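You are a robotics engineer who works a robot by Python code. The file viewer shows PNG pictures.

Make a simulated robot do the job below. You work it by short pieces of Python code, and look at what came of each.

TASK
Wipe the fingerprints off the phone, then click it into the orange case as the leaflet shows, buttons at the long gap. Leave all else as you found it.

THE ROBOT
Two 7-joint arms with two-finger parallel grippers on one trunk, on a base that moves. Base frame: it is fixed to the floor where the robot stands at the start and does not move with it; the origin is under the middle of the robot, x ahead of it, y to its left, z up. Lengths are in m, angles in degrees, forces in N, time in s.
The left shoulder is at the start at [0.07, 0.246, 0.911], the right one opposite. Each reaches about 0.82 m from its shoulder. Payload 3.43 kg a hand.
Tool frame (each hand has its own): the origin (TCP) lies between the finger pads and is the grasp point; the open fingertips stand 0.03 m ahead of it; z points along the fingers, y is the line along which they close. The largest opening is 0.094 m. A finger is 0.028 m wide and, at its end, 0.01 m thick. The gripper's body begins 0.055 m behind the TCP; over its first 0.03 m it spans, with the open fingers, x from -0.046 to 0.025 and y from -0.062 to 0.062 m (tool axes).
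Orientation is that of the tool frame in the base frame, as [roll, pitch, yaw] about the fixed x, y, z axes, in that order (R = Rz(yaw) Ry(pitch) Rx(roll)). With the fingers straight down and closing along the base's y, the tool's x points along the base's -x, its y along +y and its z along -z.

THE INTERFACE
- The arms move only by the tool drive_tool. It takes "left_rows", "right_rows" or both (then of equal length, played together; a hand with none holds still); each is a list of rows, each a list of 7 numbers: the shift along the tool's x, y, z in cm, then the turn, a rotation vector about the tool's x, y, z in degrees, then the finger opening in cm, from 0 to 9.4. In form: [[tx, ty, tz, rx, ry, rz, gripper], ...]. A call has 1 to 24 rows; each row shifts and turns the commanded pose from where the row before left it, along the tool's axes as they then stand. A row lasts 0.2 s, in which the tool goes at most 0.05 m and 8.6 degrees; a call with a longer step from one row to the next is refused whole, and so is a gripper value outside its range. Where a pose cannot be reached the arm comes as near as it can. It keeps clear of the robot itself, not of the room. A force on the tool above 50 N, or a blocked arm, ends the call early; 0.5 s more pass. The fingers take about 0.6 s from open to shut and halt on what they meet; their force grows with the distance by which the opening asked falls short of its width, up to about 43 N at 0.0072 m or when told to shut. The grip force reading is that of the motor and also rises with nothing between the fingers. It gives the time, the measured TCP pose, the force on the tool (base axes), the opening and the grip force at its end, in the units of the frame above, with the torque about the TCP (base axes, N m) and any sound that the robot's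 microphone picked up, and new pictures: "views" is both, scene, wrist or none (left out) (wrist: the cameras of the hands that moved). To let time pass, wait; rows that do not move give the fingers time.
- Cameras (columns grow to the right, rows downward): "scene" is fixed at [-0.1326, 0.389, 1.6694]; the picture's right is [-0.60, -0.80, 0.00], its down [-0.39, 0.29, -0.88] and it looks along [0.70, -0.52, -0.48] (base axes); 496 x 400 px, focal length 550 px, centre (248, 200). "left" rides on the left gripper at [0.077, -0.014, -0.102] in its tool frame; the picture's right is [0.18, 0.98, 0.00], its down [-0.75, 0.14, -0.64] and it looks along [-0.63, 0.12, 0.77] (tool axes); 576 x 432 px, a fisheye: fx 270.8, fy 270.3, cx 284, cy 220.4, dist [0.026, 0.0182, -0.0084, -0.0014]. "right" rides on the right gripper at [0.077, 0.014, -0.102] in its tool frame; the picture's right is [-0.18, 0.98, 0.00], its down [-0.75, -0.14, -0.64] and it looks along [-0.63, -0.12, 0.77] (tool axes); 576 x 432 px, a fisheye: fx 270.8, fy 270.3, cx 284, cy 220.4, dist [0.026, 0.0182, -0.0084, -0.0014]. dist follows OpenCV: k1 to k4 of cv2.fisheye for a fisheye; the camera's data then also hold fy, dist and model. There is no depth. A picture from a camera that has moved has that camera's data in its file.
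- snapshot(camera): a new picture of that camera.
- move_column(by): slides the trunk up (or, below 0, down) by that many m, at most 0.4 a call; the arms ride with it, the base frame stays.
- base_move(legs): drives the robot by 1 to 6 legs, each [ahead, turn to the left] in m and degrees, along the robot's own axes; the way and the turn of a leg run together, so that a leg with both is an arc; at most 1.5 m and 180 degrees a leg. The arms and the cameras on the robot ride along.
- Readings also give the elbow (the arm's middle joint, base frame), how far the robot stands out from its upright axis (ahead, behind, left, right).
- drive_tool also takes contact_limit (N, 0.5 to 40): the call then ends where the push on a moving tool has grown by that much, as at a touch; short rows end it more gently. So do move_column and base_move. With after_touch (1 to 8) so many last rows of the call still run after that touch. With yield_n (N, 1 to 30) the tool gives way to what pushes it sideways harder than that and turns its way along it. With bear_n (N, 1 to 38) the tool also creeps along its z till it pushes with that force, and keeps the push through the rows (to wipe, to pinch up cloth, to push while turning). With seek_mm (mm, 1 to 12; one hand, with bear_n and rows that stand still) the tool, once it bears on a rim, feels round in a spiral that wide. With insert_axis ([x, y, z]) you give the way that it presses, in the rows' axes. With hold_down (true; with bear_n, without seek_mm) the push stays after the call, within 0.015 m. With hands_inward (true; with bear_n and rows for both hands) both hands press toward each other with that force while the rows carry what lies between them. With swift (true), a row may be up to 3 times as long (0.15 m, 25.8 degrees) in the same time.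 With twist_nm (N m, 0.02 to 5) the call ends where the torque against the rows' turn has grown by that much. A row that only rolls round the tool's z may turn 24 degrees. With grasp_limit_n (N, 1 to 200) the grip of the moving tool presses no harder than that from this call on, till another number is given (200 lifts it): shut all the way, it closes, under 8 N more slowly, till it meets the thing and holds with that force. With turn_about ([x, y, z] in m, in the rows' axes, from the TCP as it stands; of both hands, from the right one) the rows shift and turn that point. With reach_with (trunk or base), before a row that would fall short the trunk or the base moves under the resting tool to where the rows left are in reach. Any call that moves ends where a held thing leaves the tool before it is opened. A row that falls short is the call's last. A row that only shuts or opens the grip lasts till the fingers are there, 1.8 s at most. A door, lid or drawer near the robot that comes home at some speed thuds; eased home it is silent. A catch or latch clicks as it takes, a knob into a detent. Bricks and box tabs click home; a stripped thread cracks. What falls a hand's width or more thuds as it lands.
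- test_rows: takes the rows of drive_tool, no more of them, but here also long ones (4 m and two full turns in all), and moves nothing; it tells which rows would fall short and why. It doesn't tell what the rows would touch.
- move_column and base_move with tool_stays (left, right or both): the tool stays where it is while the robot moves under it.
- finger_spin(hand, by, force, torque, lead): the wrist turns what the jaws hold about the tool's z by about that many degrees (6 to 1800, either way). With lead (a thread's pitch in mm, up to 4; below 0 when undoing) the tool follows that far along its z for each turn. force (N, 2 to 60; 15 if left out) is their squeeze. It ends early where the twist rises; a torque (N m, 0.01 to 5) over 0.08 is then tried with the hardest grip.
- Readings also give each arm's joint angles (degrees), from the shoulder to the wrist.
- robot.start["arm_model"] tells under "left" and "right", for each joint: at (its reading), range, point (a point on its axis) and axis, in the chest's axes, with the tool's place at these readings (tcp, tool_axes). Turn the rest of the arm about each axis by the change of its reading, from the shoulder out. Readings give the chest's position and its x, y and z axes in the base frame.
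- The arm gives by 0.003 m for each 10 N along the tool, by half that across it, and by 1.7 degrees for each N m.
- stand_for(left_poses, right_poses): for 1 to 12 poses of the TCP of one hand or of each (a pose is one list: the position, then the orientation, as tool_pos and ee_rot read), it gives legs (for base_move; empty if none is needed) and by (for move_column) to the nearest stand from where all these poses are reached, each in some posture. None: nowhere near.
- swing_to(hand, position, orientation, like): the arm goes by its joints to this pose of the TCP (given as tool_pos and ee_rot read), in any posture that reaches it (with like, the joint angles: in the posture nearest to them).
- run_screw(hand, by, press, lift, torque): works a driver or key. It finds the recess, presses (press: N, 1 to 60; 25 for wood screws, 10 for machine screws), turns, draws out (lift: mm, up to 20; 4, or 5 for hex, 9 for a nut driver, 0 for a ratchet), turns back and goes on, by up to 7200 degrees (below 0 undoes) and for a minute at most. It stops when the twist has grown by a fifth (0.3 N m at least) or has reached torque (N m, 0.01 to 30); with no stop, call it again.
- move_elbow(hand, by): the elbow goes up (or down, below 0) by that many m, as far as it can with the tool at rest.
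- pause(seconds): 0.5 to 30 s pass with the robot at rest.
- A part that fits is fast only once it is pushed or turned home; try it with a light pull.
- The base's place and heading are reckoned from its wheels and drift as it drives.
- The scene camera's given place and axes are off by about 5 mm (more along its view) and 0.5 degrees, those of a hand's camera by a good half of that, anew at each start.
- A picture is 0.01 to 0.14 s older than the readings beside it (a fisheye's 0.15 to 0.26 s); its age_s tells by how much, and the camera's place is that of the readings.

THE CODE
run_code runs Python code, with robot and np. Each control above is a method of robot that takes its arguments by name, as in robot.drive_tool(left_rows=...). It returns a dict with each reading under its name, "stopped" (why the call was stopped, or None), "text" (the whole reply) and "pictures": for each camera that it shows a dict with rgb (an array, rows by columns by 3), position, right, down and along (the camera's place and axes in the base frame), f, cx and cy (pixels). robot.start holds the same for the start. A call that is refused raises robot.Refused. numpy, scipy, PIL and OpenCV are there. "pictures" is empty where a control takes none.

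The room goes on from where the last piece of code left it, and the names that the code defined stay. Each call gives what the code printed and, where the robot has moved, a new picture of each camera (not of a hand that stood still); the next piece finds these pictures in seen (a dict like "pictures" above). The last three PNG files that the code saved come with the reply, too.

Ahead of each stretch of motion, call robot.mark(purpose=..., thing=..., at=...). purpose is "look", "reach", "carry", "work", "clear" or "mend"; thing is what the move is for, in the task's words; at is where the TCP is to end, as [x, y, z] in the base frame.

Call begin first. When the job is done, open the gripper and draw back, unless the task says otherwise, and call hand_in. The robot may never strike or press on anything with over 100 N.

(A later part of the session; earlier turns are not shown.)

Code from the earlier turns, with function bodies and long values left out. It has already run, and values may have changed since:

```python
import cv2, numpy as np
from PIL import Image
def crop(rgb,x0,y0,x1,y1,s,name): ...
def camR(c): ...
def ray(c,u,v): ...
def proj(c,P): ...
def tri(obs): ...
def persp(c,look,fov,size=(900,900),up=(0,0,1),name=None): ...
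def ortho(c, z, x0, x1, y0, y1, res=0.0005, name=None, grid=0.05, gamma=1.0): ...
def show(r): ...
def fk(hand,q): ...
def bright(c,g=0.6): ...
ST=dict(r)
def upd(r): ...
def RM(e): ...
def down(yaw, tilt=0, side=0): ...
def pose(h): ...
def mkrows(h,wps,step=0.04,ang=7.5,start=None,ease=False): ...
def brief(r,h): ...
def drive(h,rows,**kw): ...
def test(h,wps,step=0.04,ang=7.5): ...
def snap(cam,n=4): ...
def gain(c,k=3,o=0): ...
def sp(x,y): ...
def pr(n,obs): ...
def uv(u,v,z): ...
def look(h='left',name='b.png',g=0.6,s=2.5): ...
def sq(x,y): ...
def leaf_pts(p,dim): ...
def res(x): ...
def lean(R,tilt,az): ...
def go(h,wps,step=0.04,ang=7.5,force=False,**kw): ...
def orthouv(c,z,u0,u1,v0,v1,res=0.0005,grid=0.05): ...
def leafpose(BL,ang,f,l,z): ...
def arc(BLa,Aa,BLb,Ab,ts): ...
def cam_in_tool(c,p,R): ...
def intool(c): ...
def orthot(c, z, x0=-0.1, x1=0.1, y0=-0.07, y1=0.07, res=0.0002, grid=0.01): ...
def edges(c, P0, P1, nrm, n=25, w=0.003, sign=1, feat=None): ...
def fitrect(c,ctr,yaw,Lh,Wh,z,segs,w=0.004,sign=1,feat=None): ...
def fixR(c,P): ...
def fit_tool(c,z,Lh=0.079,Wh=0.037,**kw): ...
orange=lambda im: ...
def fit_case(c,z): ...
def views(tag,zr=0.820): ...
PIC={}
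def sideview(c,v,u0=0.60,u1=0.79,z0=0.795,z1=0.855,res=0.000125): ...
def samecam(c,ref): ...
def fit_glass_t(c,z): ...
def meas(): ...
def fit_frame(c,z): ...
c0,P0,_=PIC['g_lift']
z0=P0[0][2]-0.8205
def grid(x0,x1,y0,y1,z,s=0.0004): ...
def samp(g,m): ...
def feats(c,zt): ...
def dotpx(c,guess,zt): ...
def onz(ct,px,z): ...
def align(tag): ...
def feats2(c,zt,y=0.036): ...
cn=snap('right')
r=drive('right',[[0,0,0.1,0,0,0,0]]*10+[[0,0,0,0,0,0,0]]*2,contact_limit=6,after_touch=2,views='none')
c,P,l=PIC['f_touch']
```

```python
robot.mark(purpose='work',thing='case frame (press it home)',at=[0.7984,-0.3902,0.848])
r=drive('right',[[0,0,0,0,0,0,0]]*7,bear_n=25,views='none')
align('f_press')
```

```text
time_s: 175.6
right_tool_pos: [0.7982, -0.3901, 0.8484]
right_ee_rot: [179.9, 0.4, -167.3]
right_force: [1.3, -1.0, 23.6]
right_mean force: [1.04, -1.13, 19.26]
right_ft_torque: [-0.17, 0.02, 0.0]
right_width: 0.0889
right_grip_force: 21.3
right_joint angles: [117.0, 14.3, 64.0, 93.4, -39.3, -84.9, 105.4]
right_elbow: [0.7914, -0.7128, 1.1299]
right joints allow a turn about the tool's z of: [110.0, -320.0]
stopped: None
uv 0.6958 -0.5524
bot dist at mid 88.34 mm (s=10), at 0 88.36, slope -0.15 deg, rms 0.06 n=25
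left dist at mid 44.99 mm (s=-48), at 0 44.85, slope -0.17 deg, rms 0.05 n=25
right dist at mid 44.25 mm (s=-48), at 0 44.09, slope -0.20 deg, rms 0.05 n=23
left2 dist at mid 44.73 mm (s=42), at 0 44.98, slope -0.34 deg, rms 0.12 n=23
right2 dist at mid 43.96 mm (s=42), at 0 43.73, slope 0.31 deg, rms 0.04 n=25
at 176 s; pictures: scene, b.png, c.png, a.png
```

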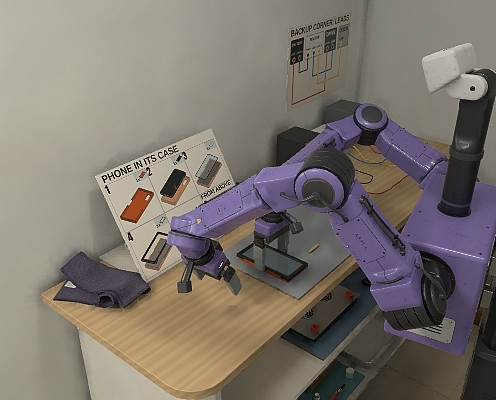

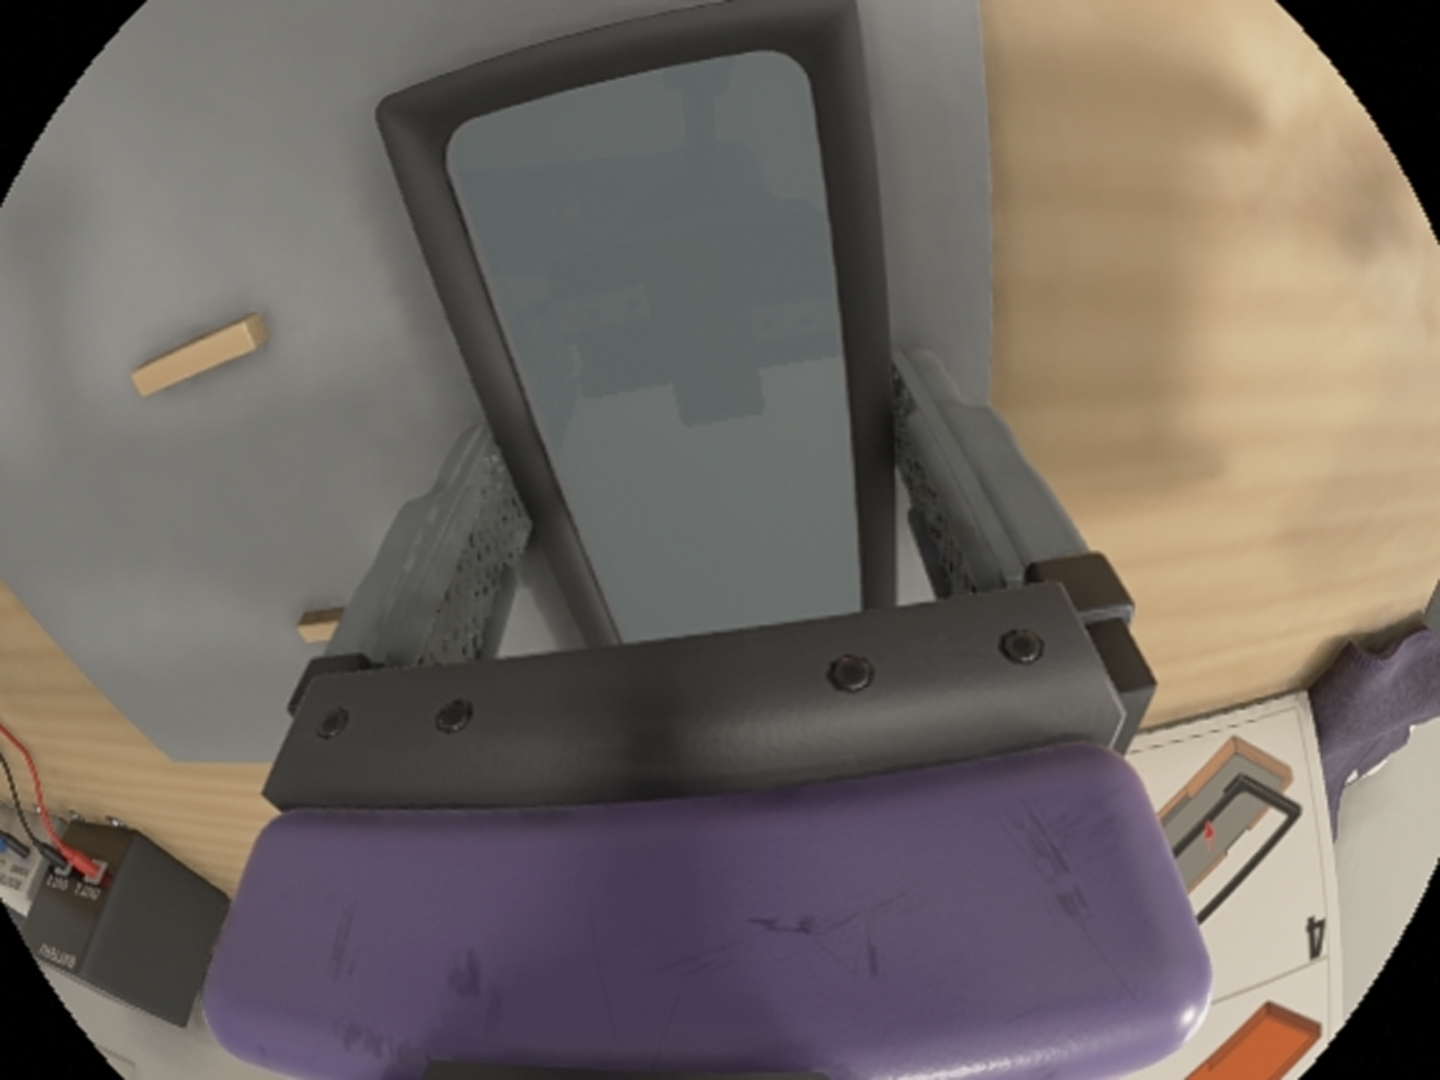

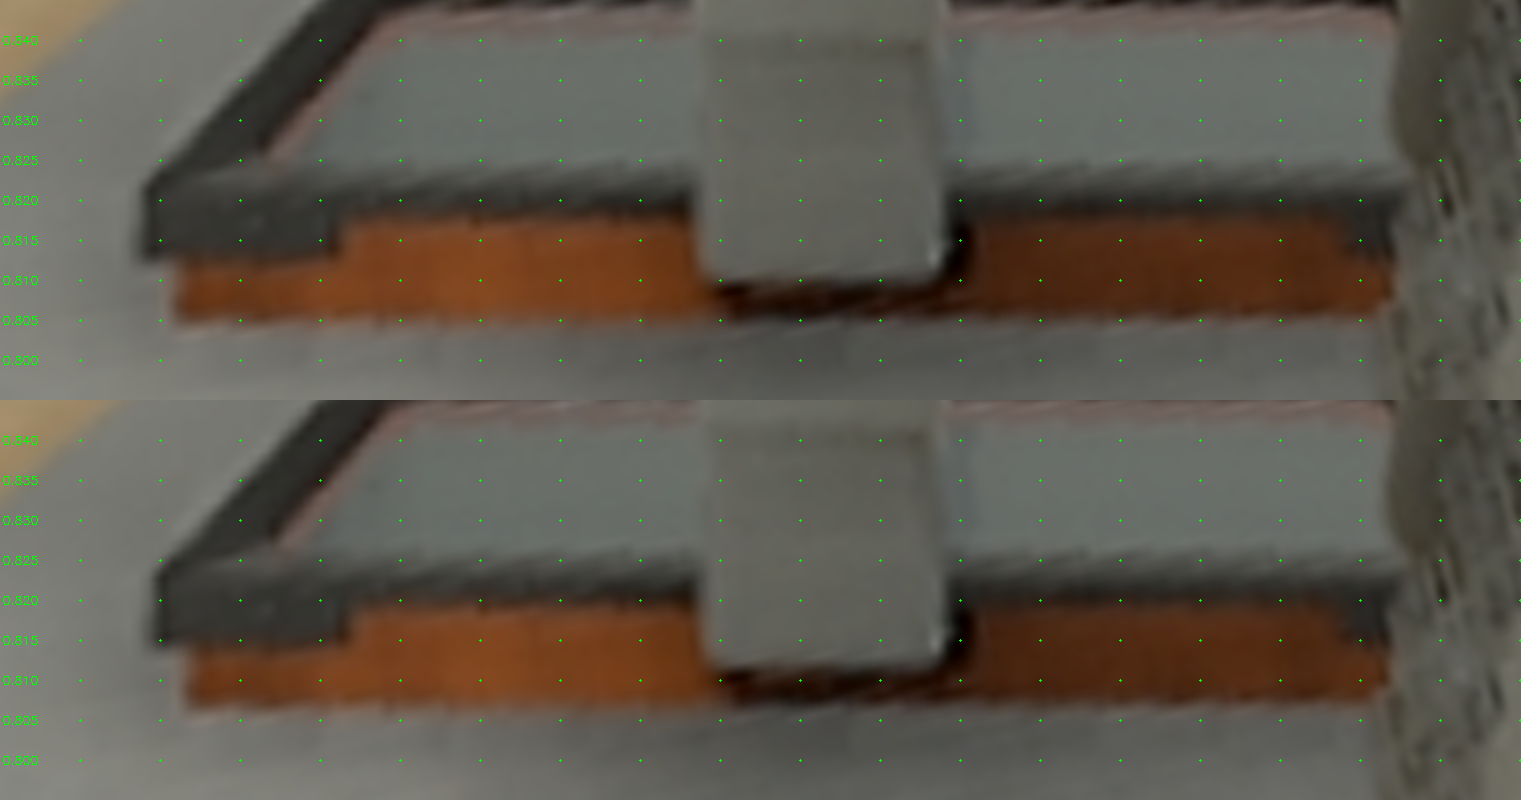

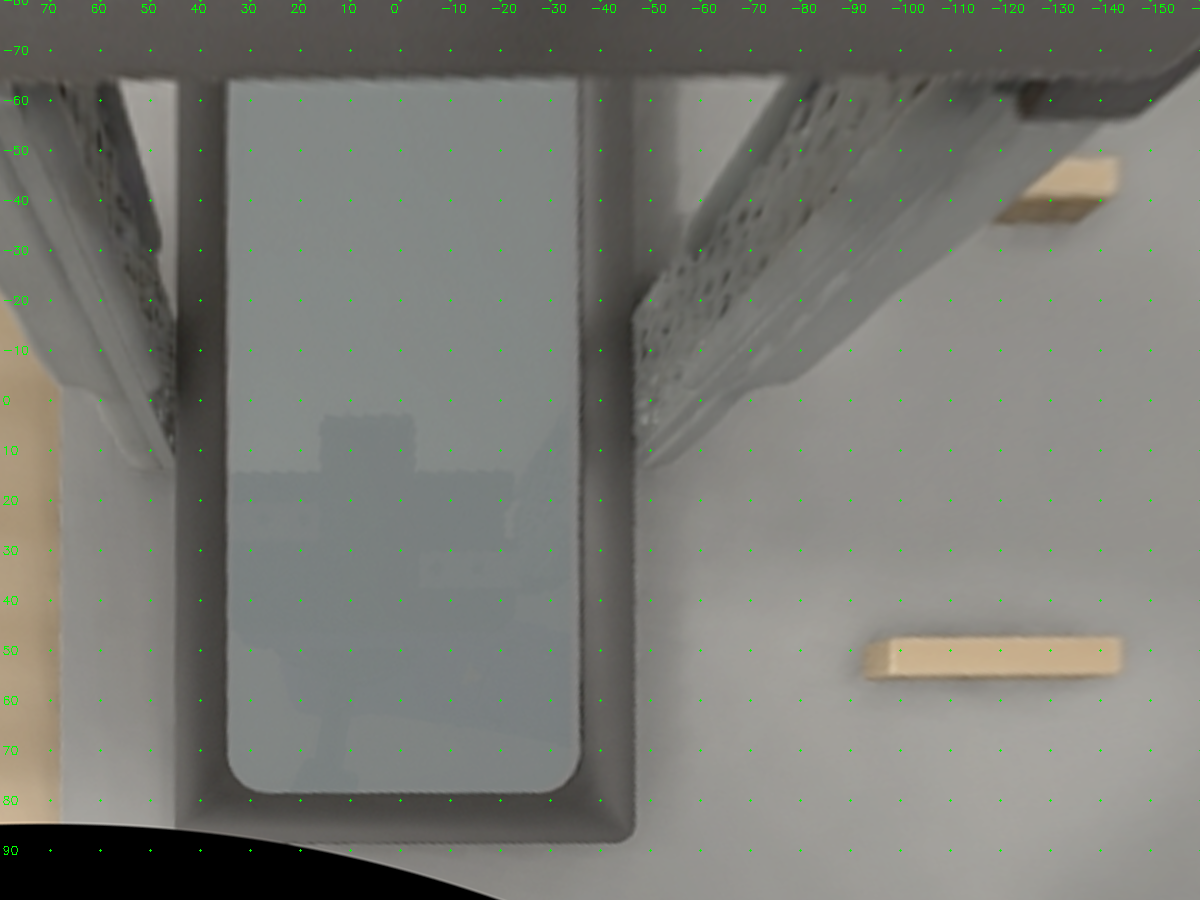

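```python
robot.mark(purpose='work',thing='case frame (light pull to check the catch)',at=[0.7984,-0.3902,0.854])
r=drive('right',[[0,0,-0.4,0,0,0,0]]*2+[[0,0,-0.23,0,0,0,0]]*3+[[0,0,0,0,0,0,0]]*3,views='none')
align('f_pull')
```

```text
time_s: 177.3
right_tool_pos: [0.8007, -0.3904, 0.8504]
right_ee_rot: [179.9, 0.0, -167.2]
right_force: [-0.2, -0.2, -2.5]
right_mean force: [0.27, -0.11, -2.72]
right_ft_torque: [0.01, -0.02, -0.01]
right_width: 0.0889
right_grip_force: 20.8
right_joint angles: [117.7, 14.3, 63.7, 93.5, -38.4, -84.9, 105.0]
right_elbow: [0.7893, -0.7135, 1.1357]
right joints allow a turn about the tool's z of: [110.0, -320.0]
stopped: None
uv 0.6982 -0.5532
bot dist at mid 88.33 mm (s=10), at 0 88.36, slope -0.15 deg, rms 0.05 n=25
left dist at mid 44.99 mm (s=-48), at 0 44.85, slope -0.17 deg, rms 0.05 n=25
right dist at mid 44.26 mm (s=-48), at 0 44.12, slope -0.17 deg, rms 0.07 n=25
left2 dist at mid 44.73 mm (s=42), at 0 45.08, slope -0.47 deg, rms 0.12 n=23
right2 dist at mid 44.00 mm (s=42), at 0 43.79, slope 0.28 deg, rms 0.03 n=25
at 177 s; pictures: scene, b.png, c.png, a.png
```

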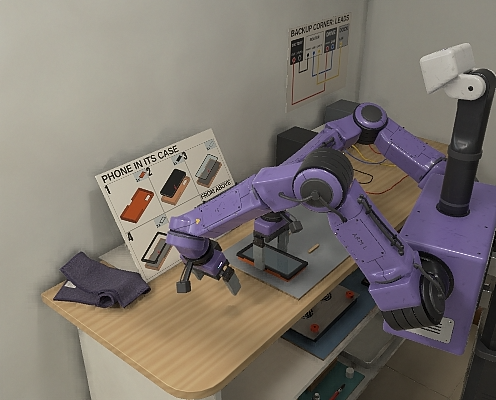

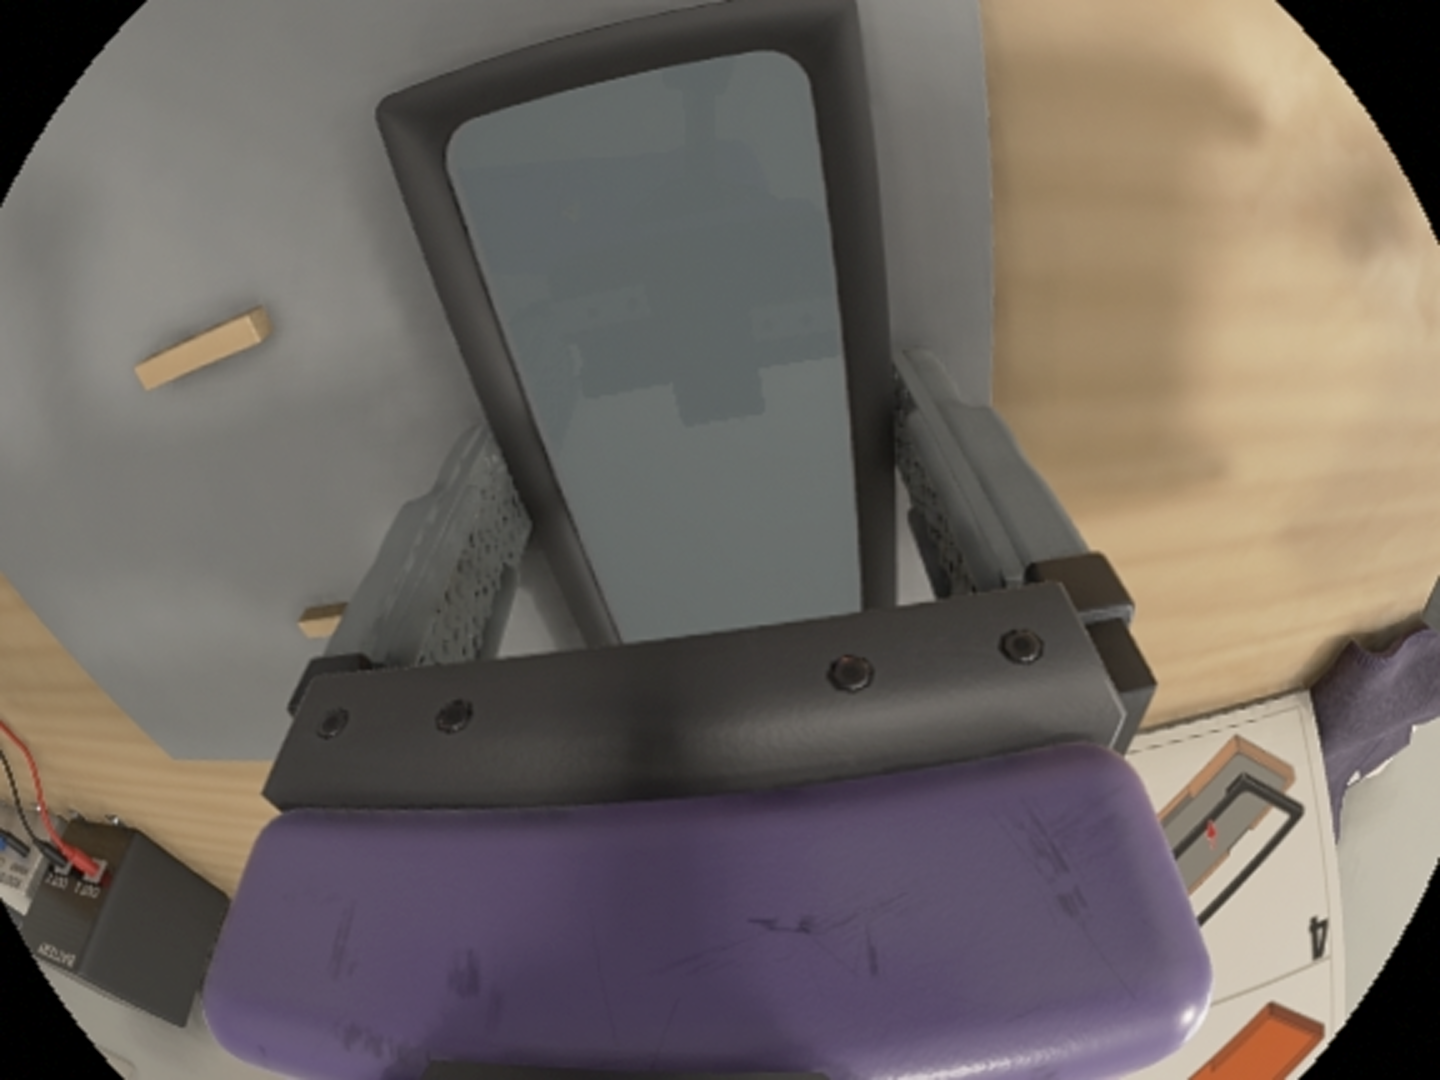

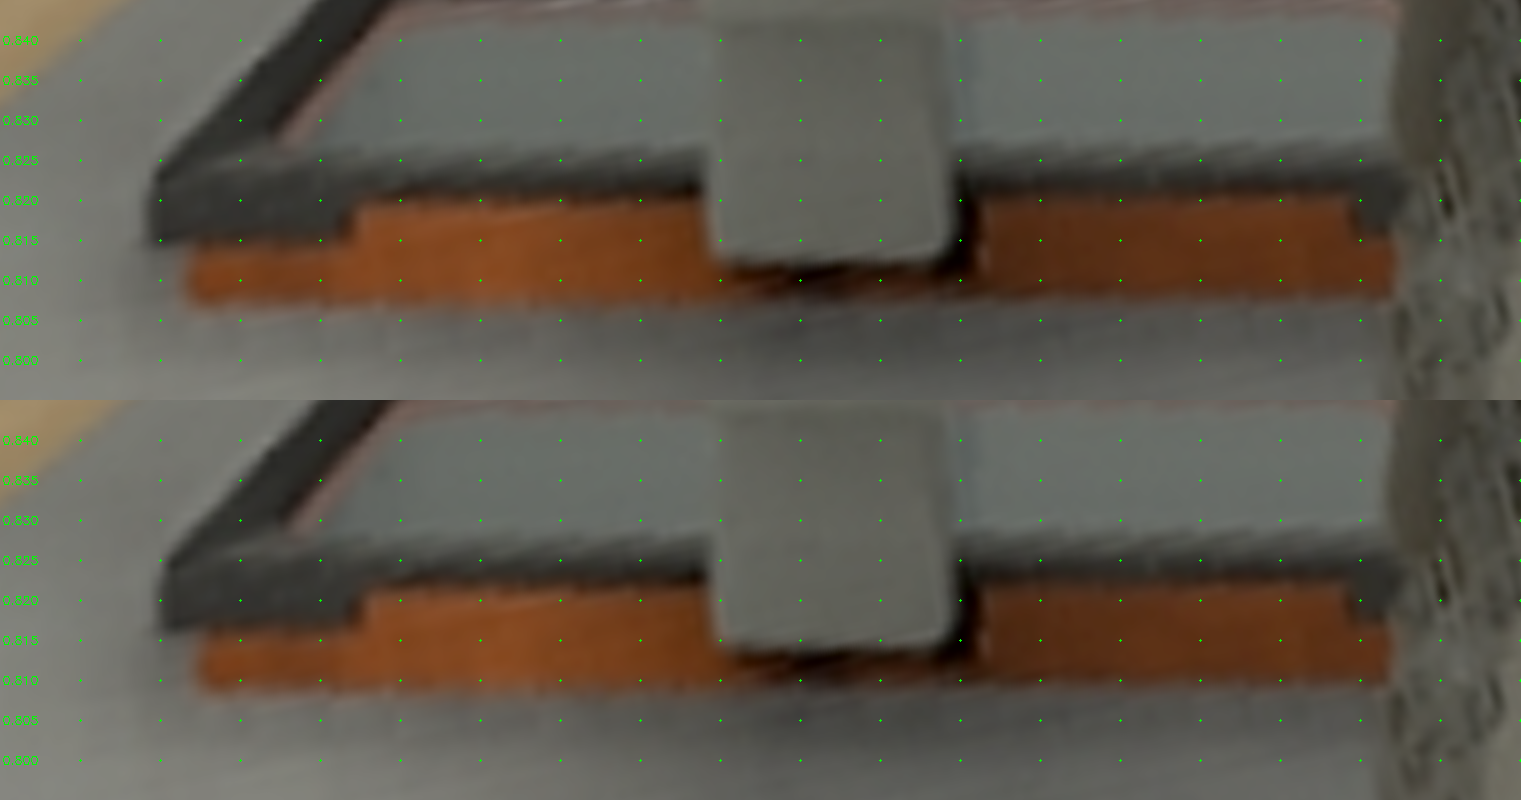

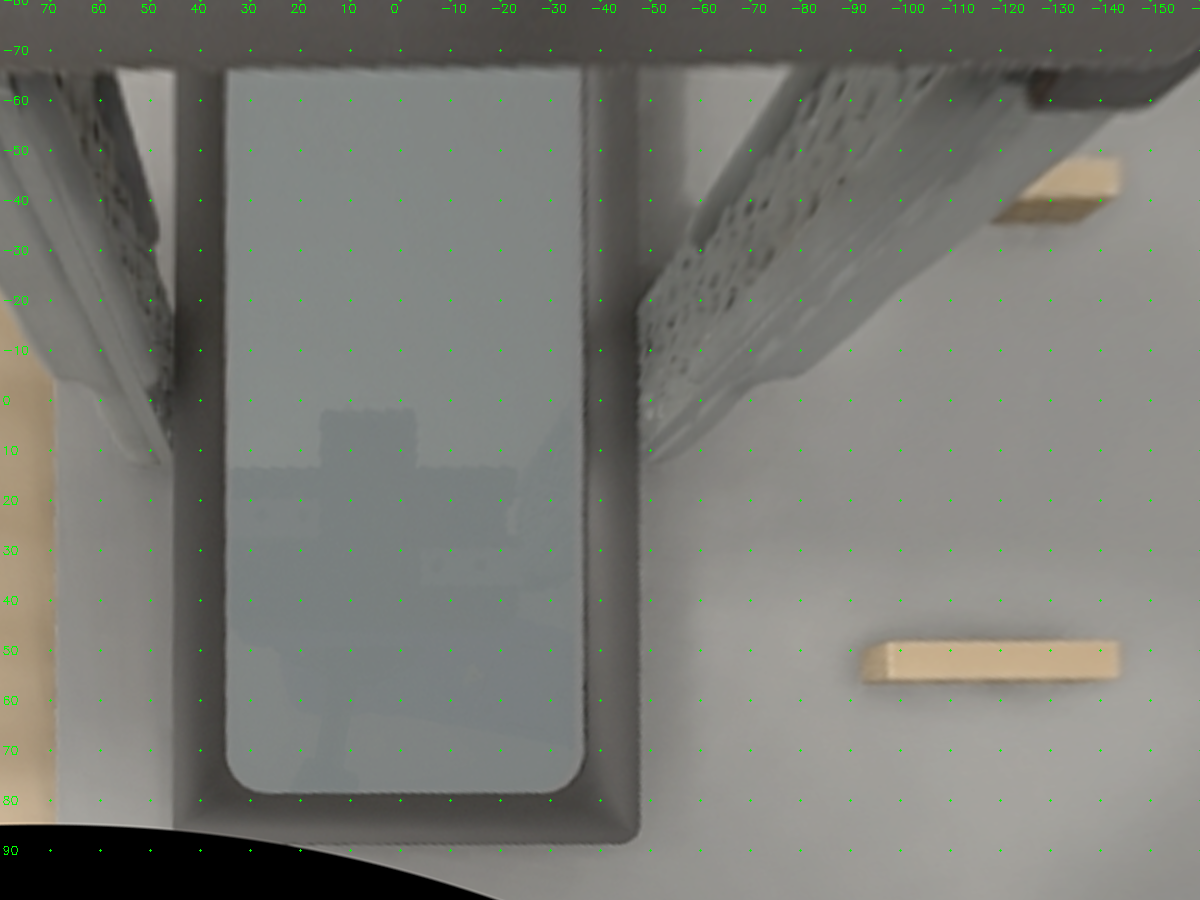

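```python
end=uv(0.67,-0.58,0.96)
robot.mark(purpose='clear',thing='phone in the orange case',at=[float(x) for x in end])
r=drive('right',[[0,0,0.18,0,0,0,0],[0,0,0.15,0,0,0,0],[0,0,0,0,0,0,0],[0,0,0,0,0,0,9.4]],views='none')
p,R=pose('right')
assert ST['right_width']>0.092
rows=mkrows('right',[(p+np.array([0,0,0.024]),None,9.4,0.012),(end,None,9.4,0.03)])+[[0,0,0,0,0,0,9.4]]
t=robot.test_rows(right_rows=rows)['text'];print(t[:100])
assert t.startswith('every row')
r=drive('right',rows,views='none')
c=look('right',g=0.8);P=pose('right');l=snap('left');PIC['end']=(c,P,l)
Image.fromarray(orthouv(bright(fixR(c,P)),0.822,0.59,0.80,-0.63,-0.48,res=0.0002,grid=0)).save('a.png')
persp(bright(l,0.8),uv(0.705,-0.56,0.825),36,(1400,800),name='c.png')
```

```text
time_s: 178.4
right_tool_pos: [0.8008, -0.3911, 0.8485]
right_ee_rot: [-179.9, 0.2, -167.3]
right_force: [1.1, -0.3, 0.4]
right_mean force: [-0.22, -0.08, -0.3]
right_ft_torque: [0.01, -0.02, 0.02]
right_width: 0.0942
right_grip_force: 0.1
right_joint angles: [117.7, 14.3, 63.4, 93.8, -38.9, -84.3, 105.1]
right_elbow: [0.793, -0.7137, 1.133]
right joints allow a turn about the tool's z of: [110.0, -320.0]
stopped: None
every row is in reach
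time_s: 180.4
right_tool_pos: [0.7782, -0.4217, 0.9597]
right_ee_rot: [180.0, 0.2, -167.3]
right_force: [0.1, 0.1, -0.6]
right_ft_torque: [0.01, 0.0, -0.01]
right_width: 0.0942
right_grip_force: 0.1
right_joint angles: [130.8, 20.0, 67.9, 98.3, -23.8, -96.4, 108.8]
right_elbow: [0.7666, -0.7531, 1.1887]
right joints allow a turn about the tool's z of: [110.0, -330.0]
stopped: None
at 180 s; pictures: scene, right, b.png, a.png, c.png
```

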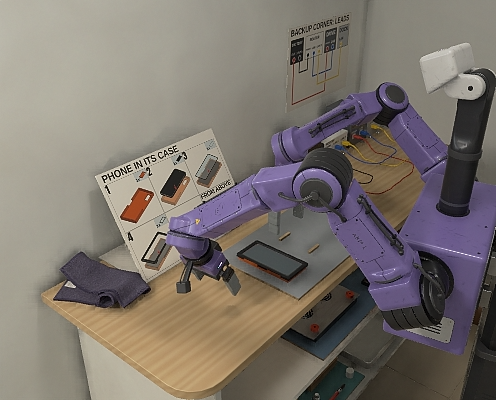

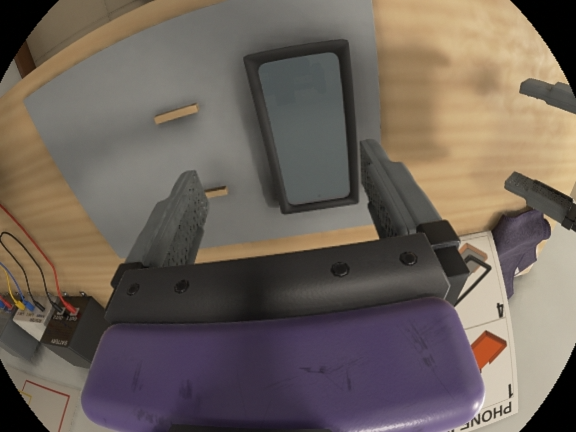

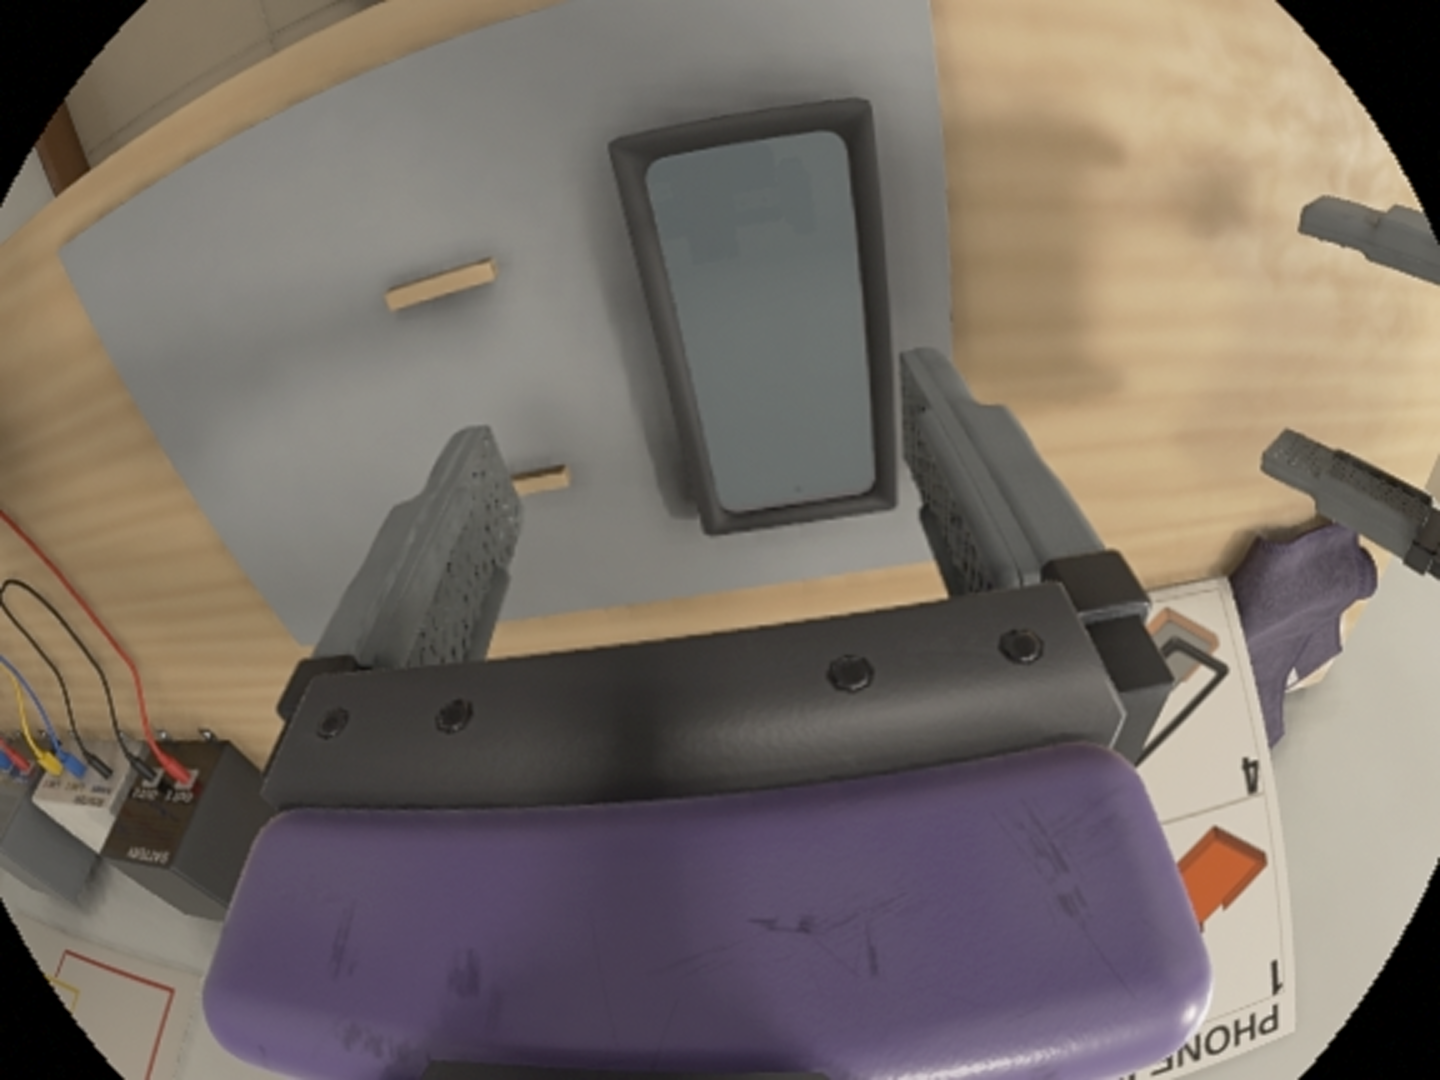

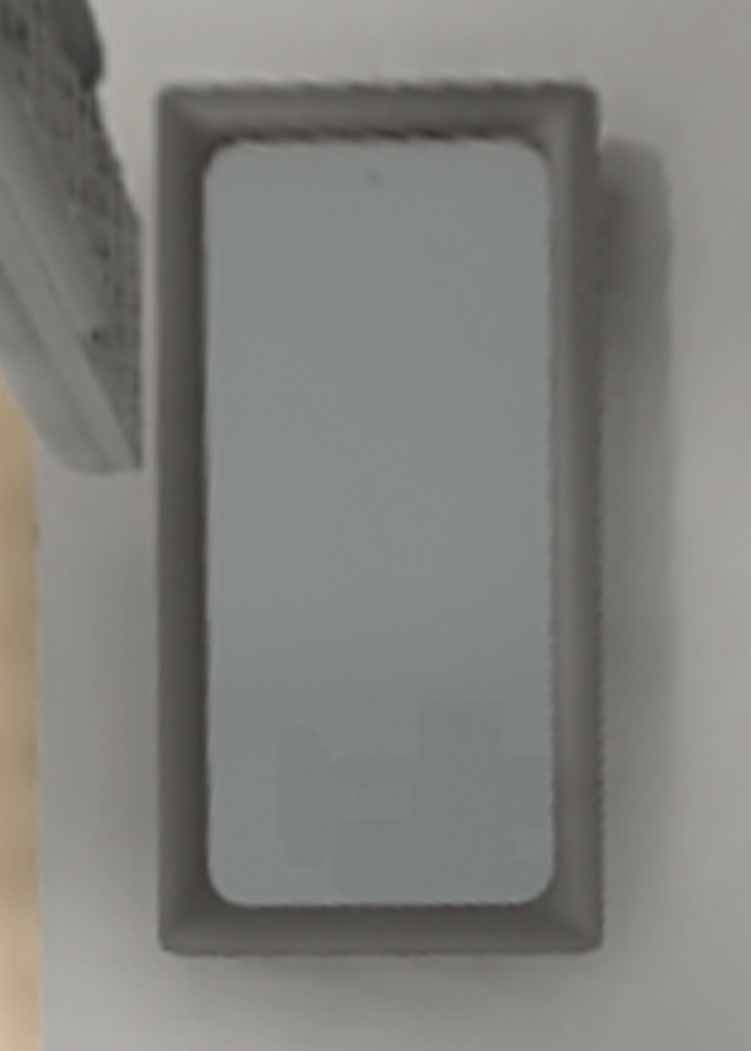

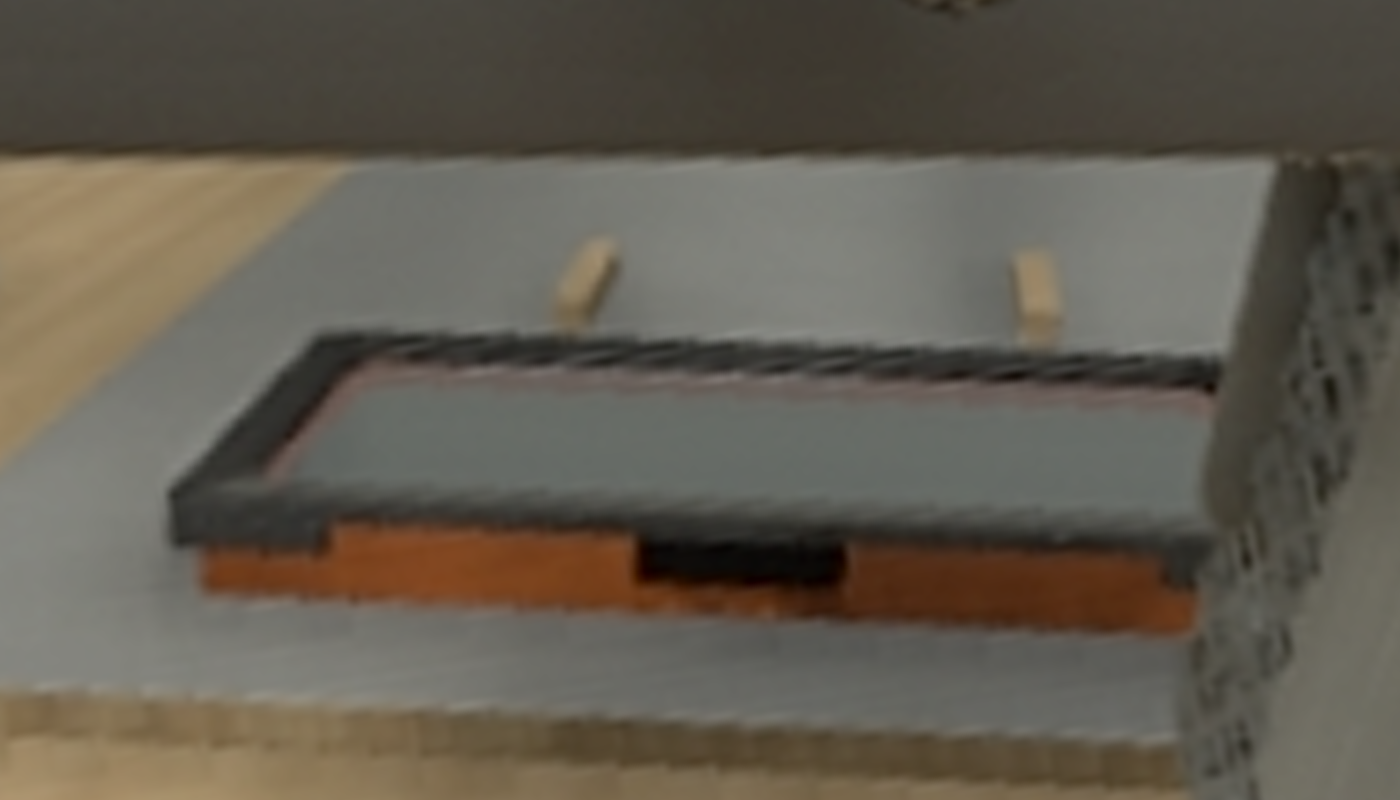

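```python
s0=robot.start['pictures']['scene']['rgb'];s1=snap('scene')['rgb']
im=np.vstack([cv2.resize(s[90:340,30:450],None,fx=3,fy=3,interpolation=cv2.INTER_CUBIC) for s in (s0,s1)])
Image.fromarray(im).save('a.png')
```

```text
at 180 s; pictures: a.png
```

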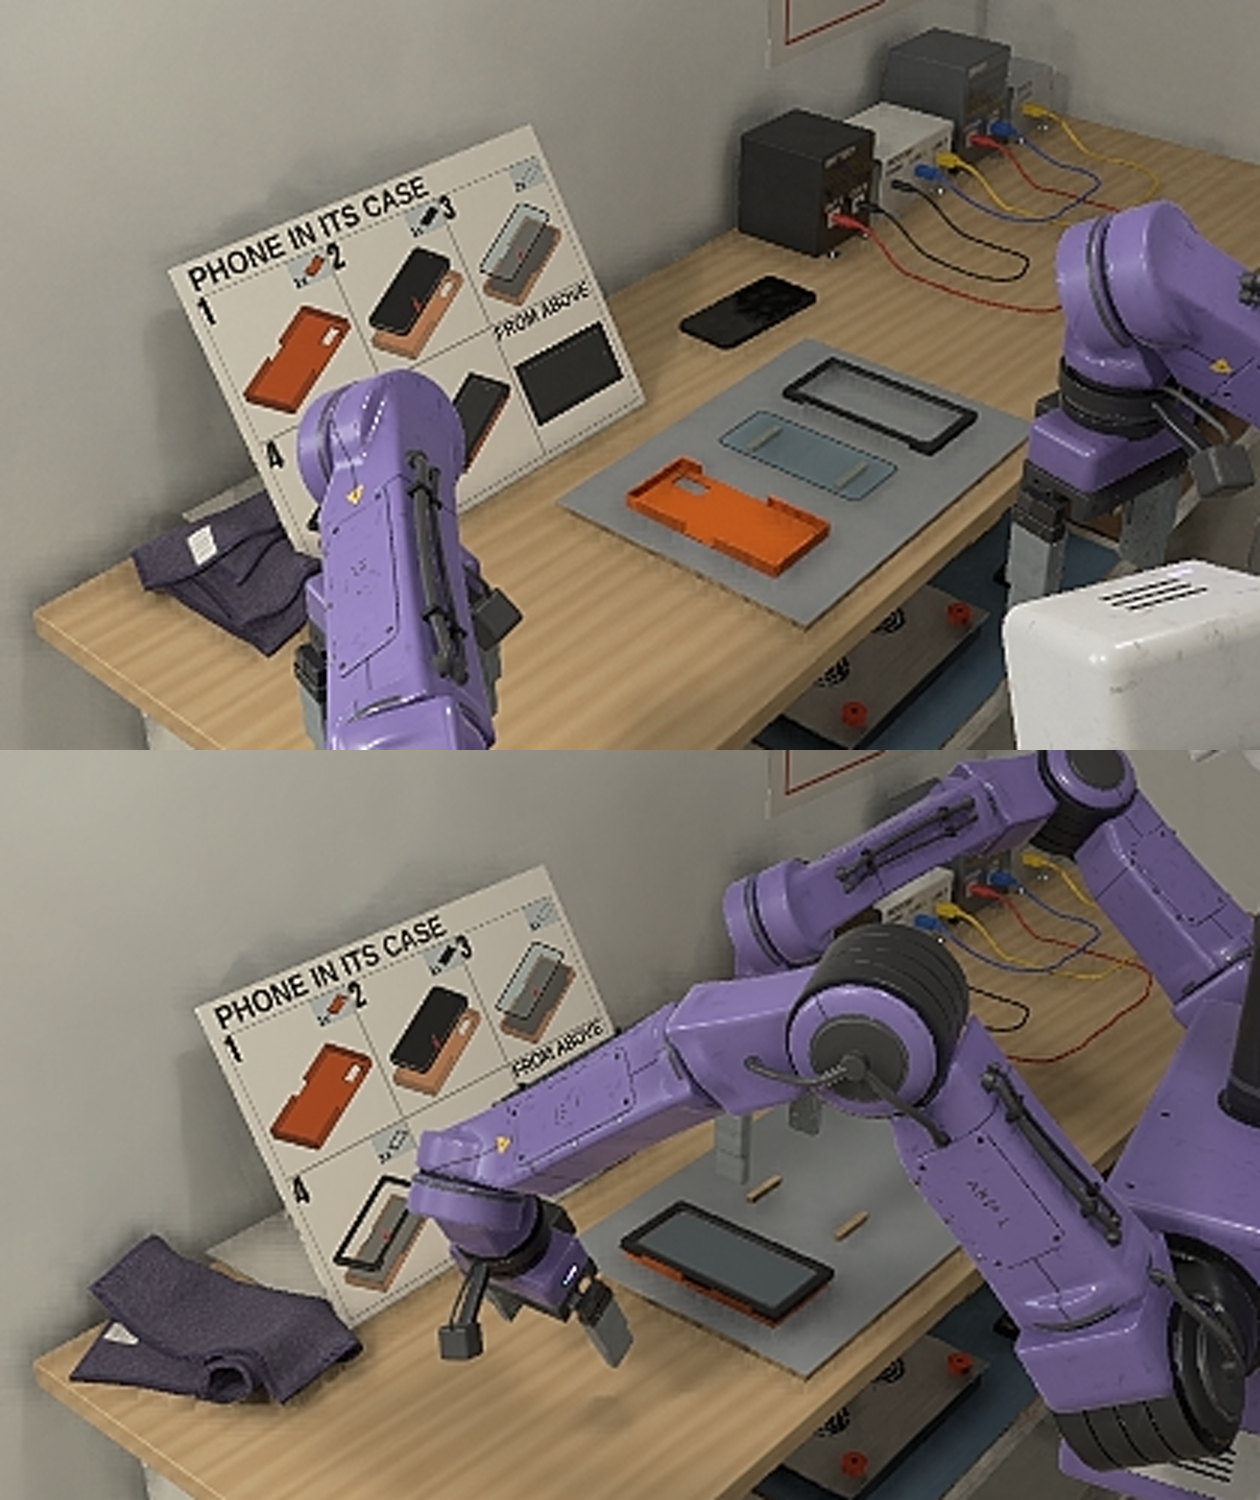

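Request:
hand_in()

```text
Handed in.
```

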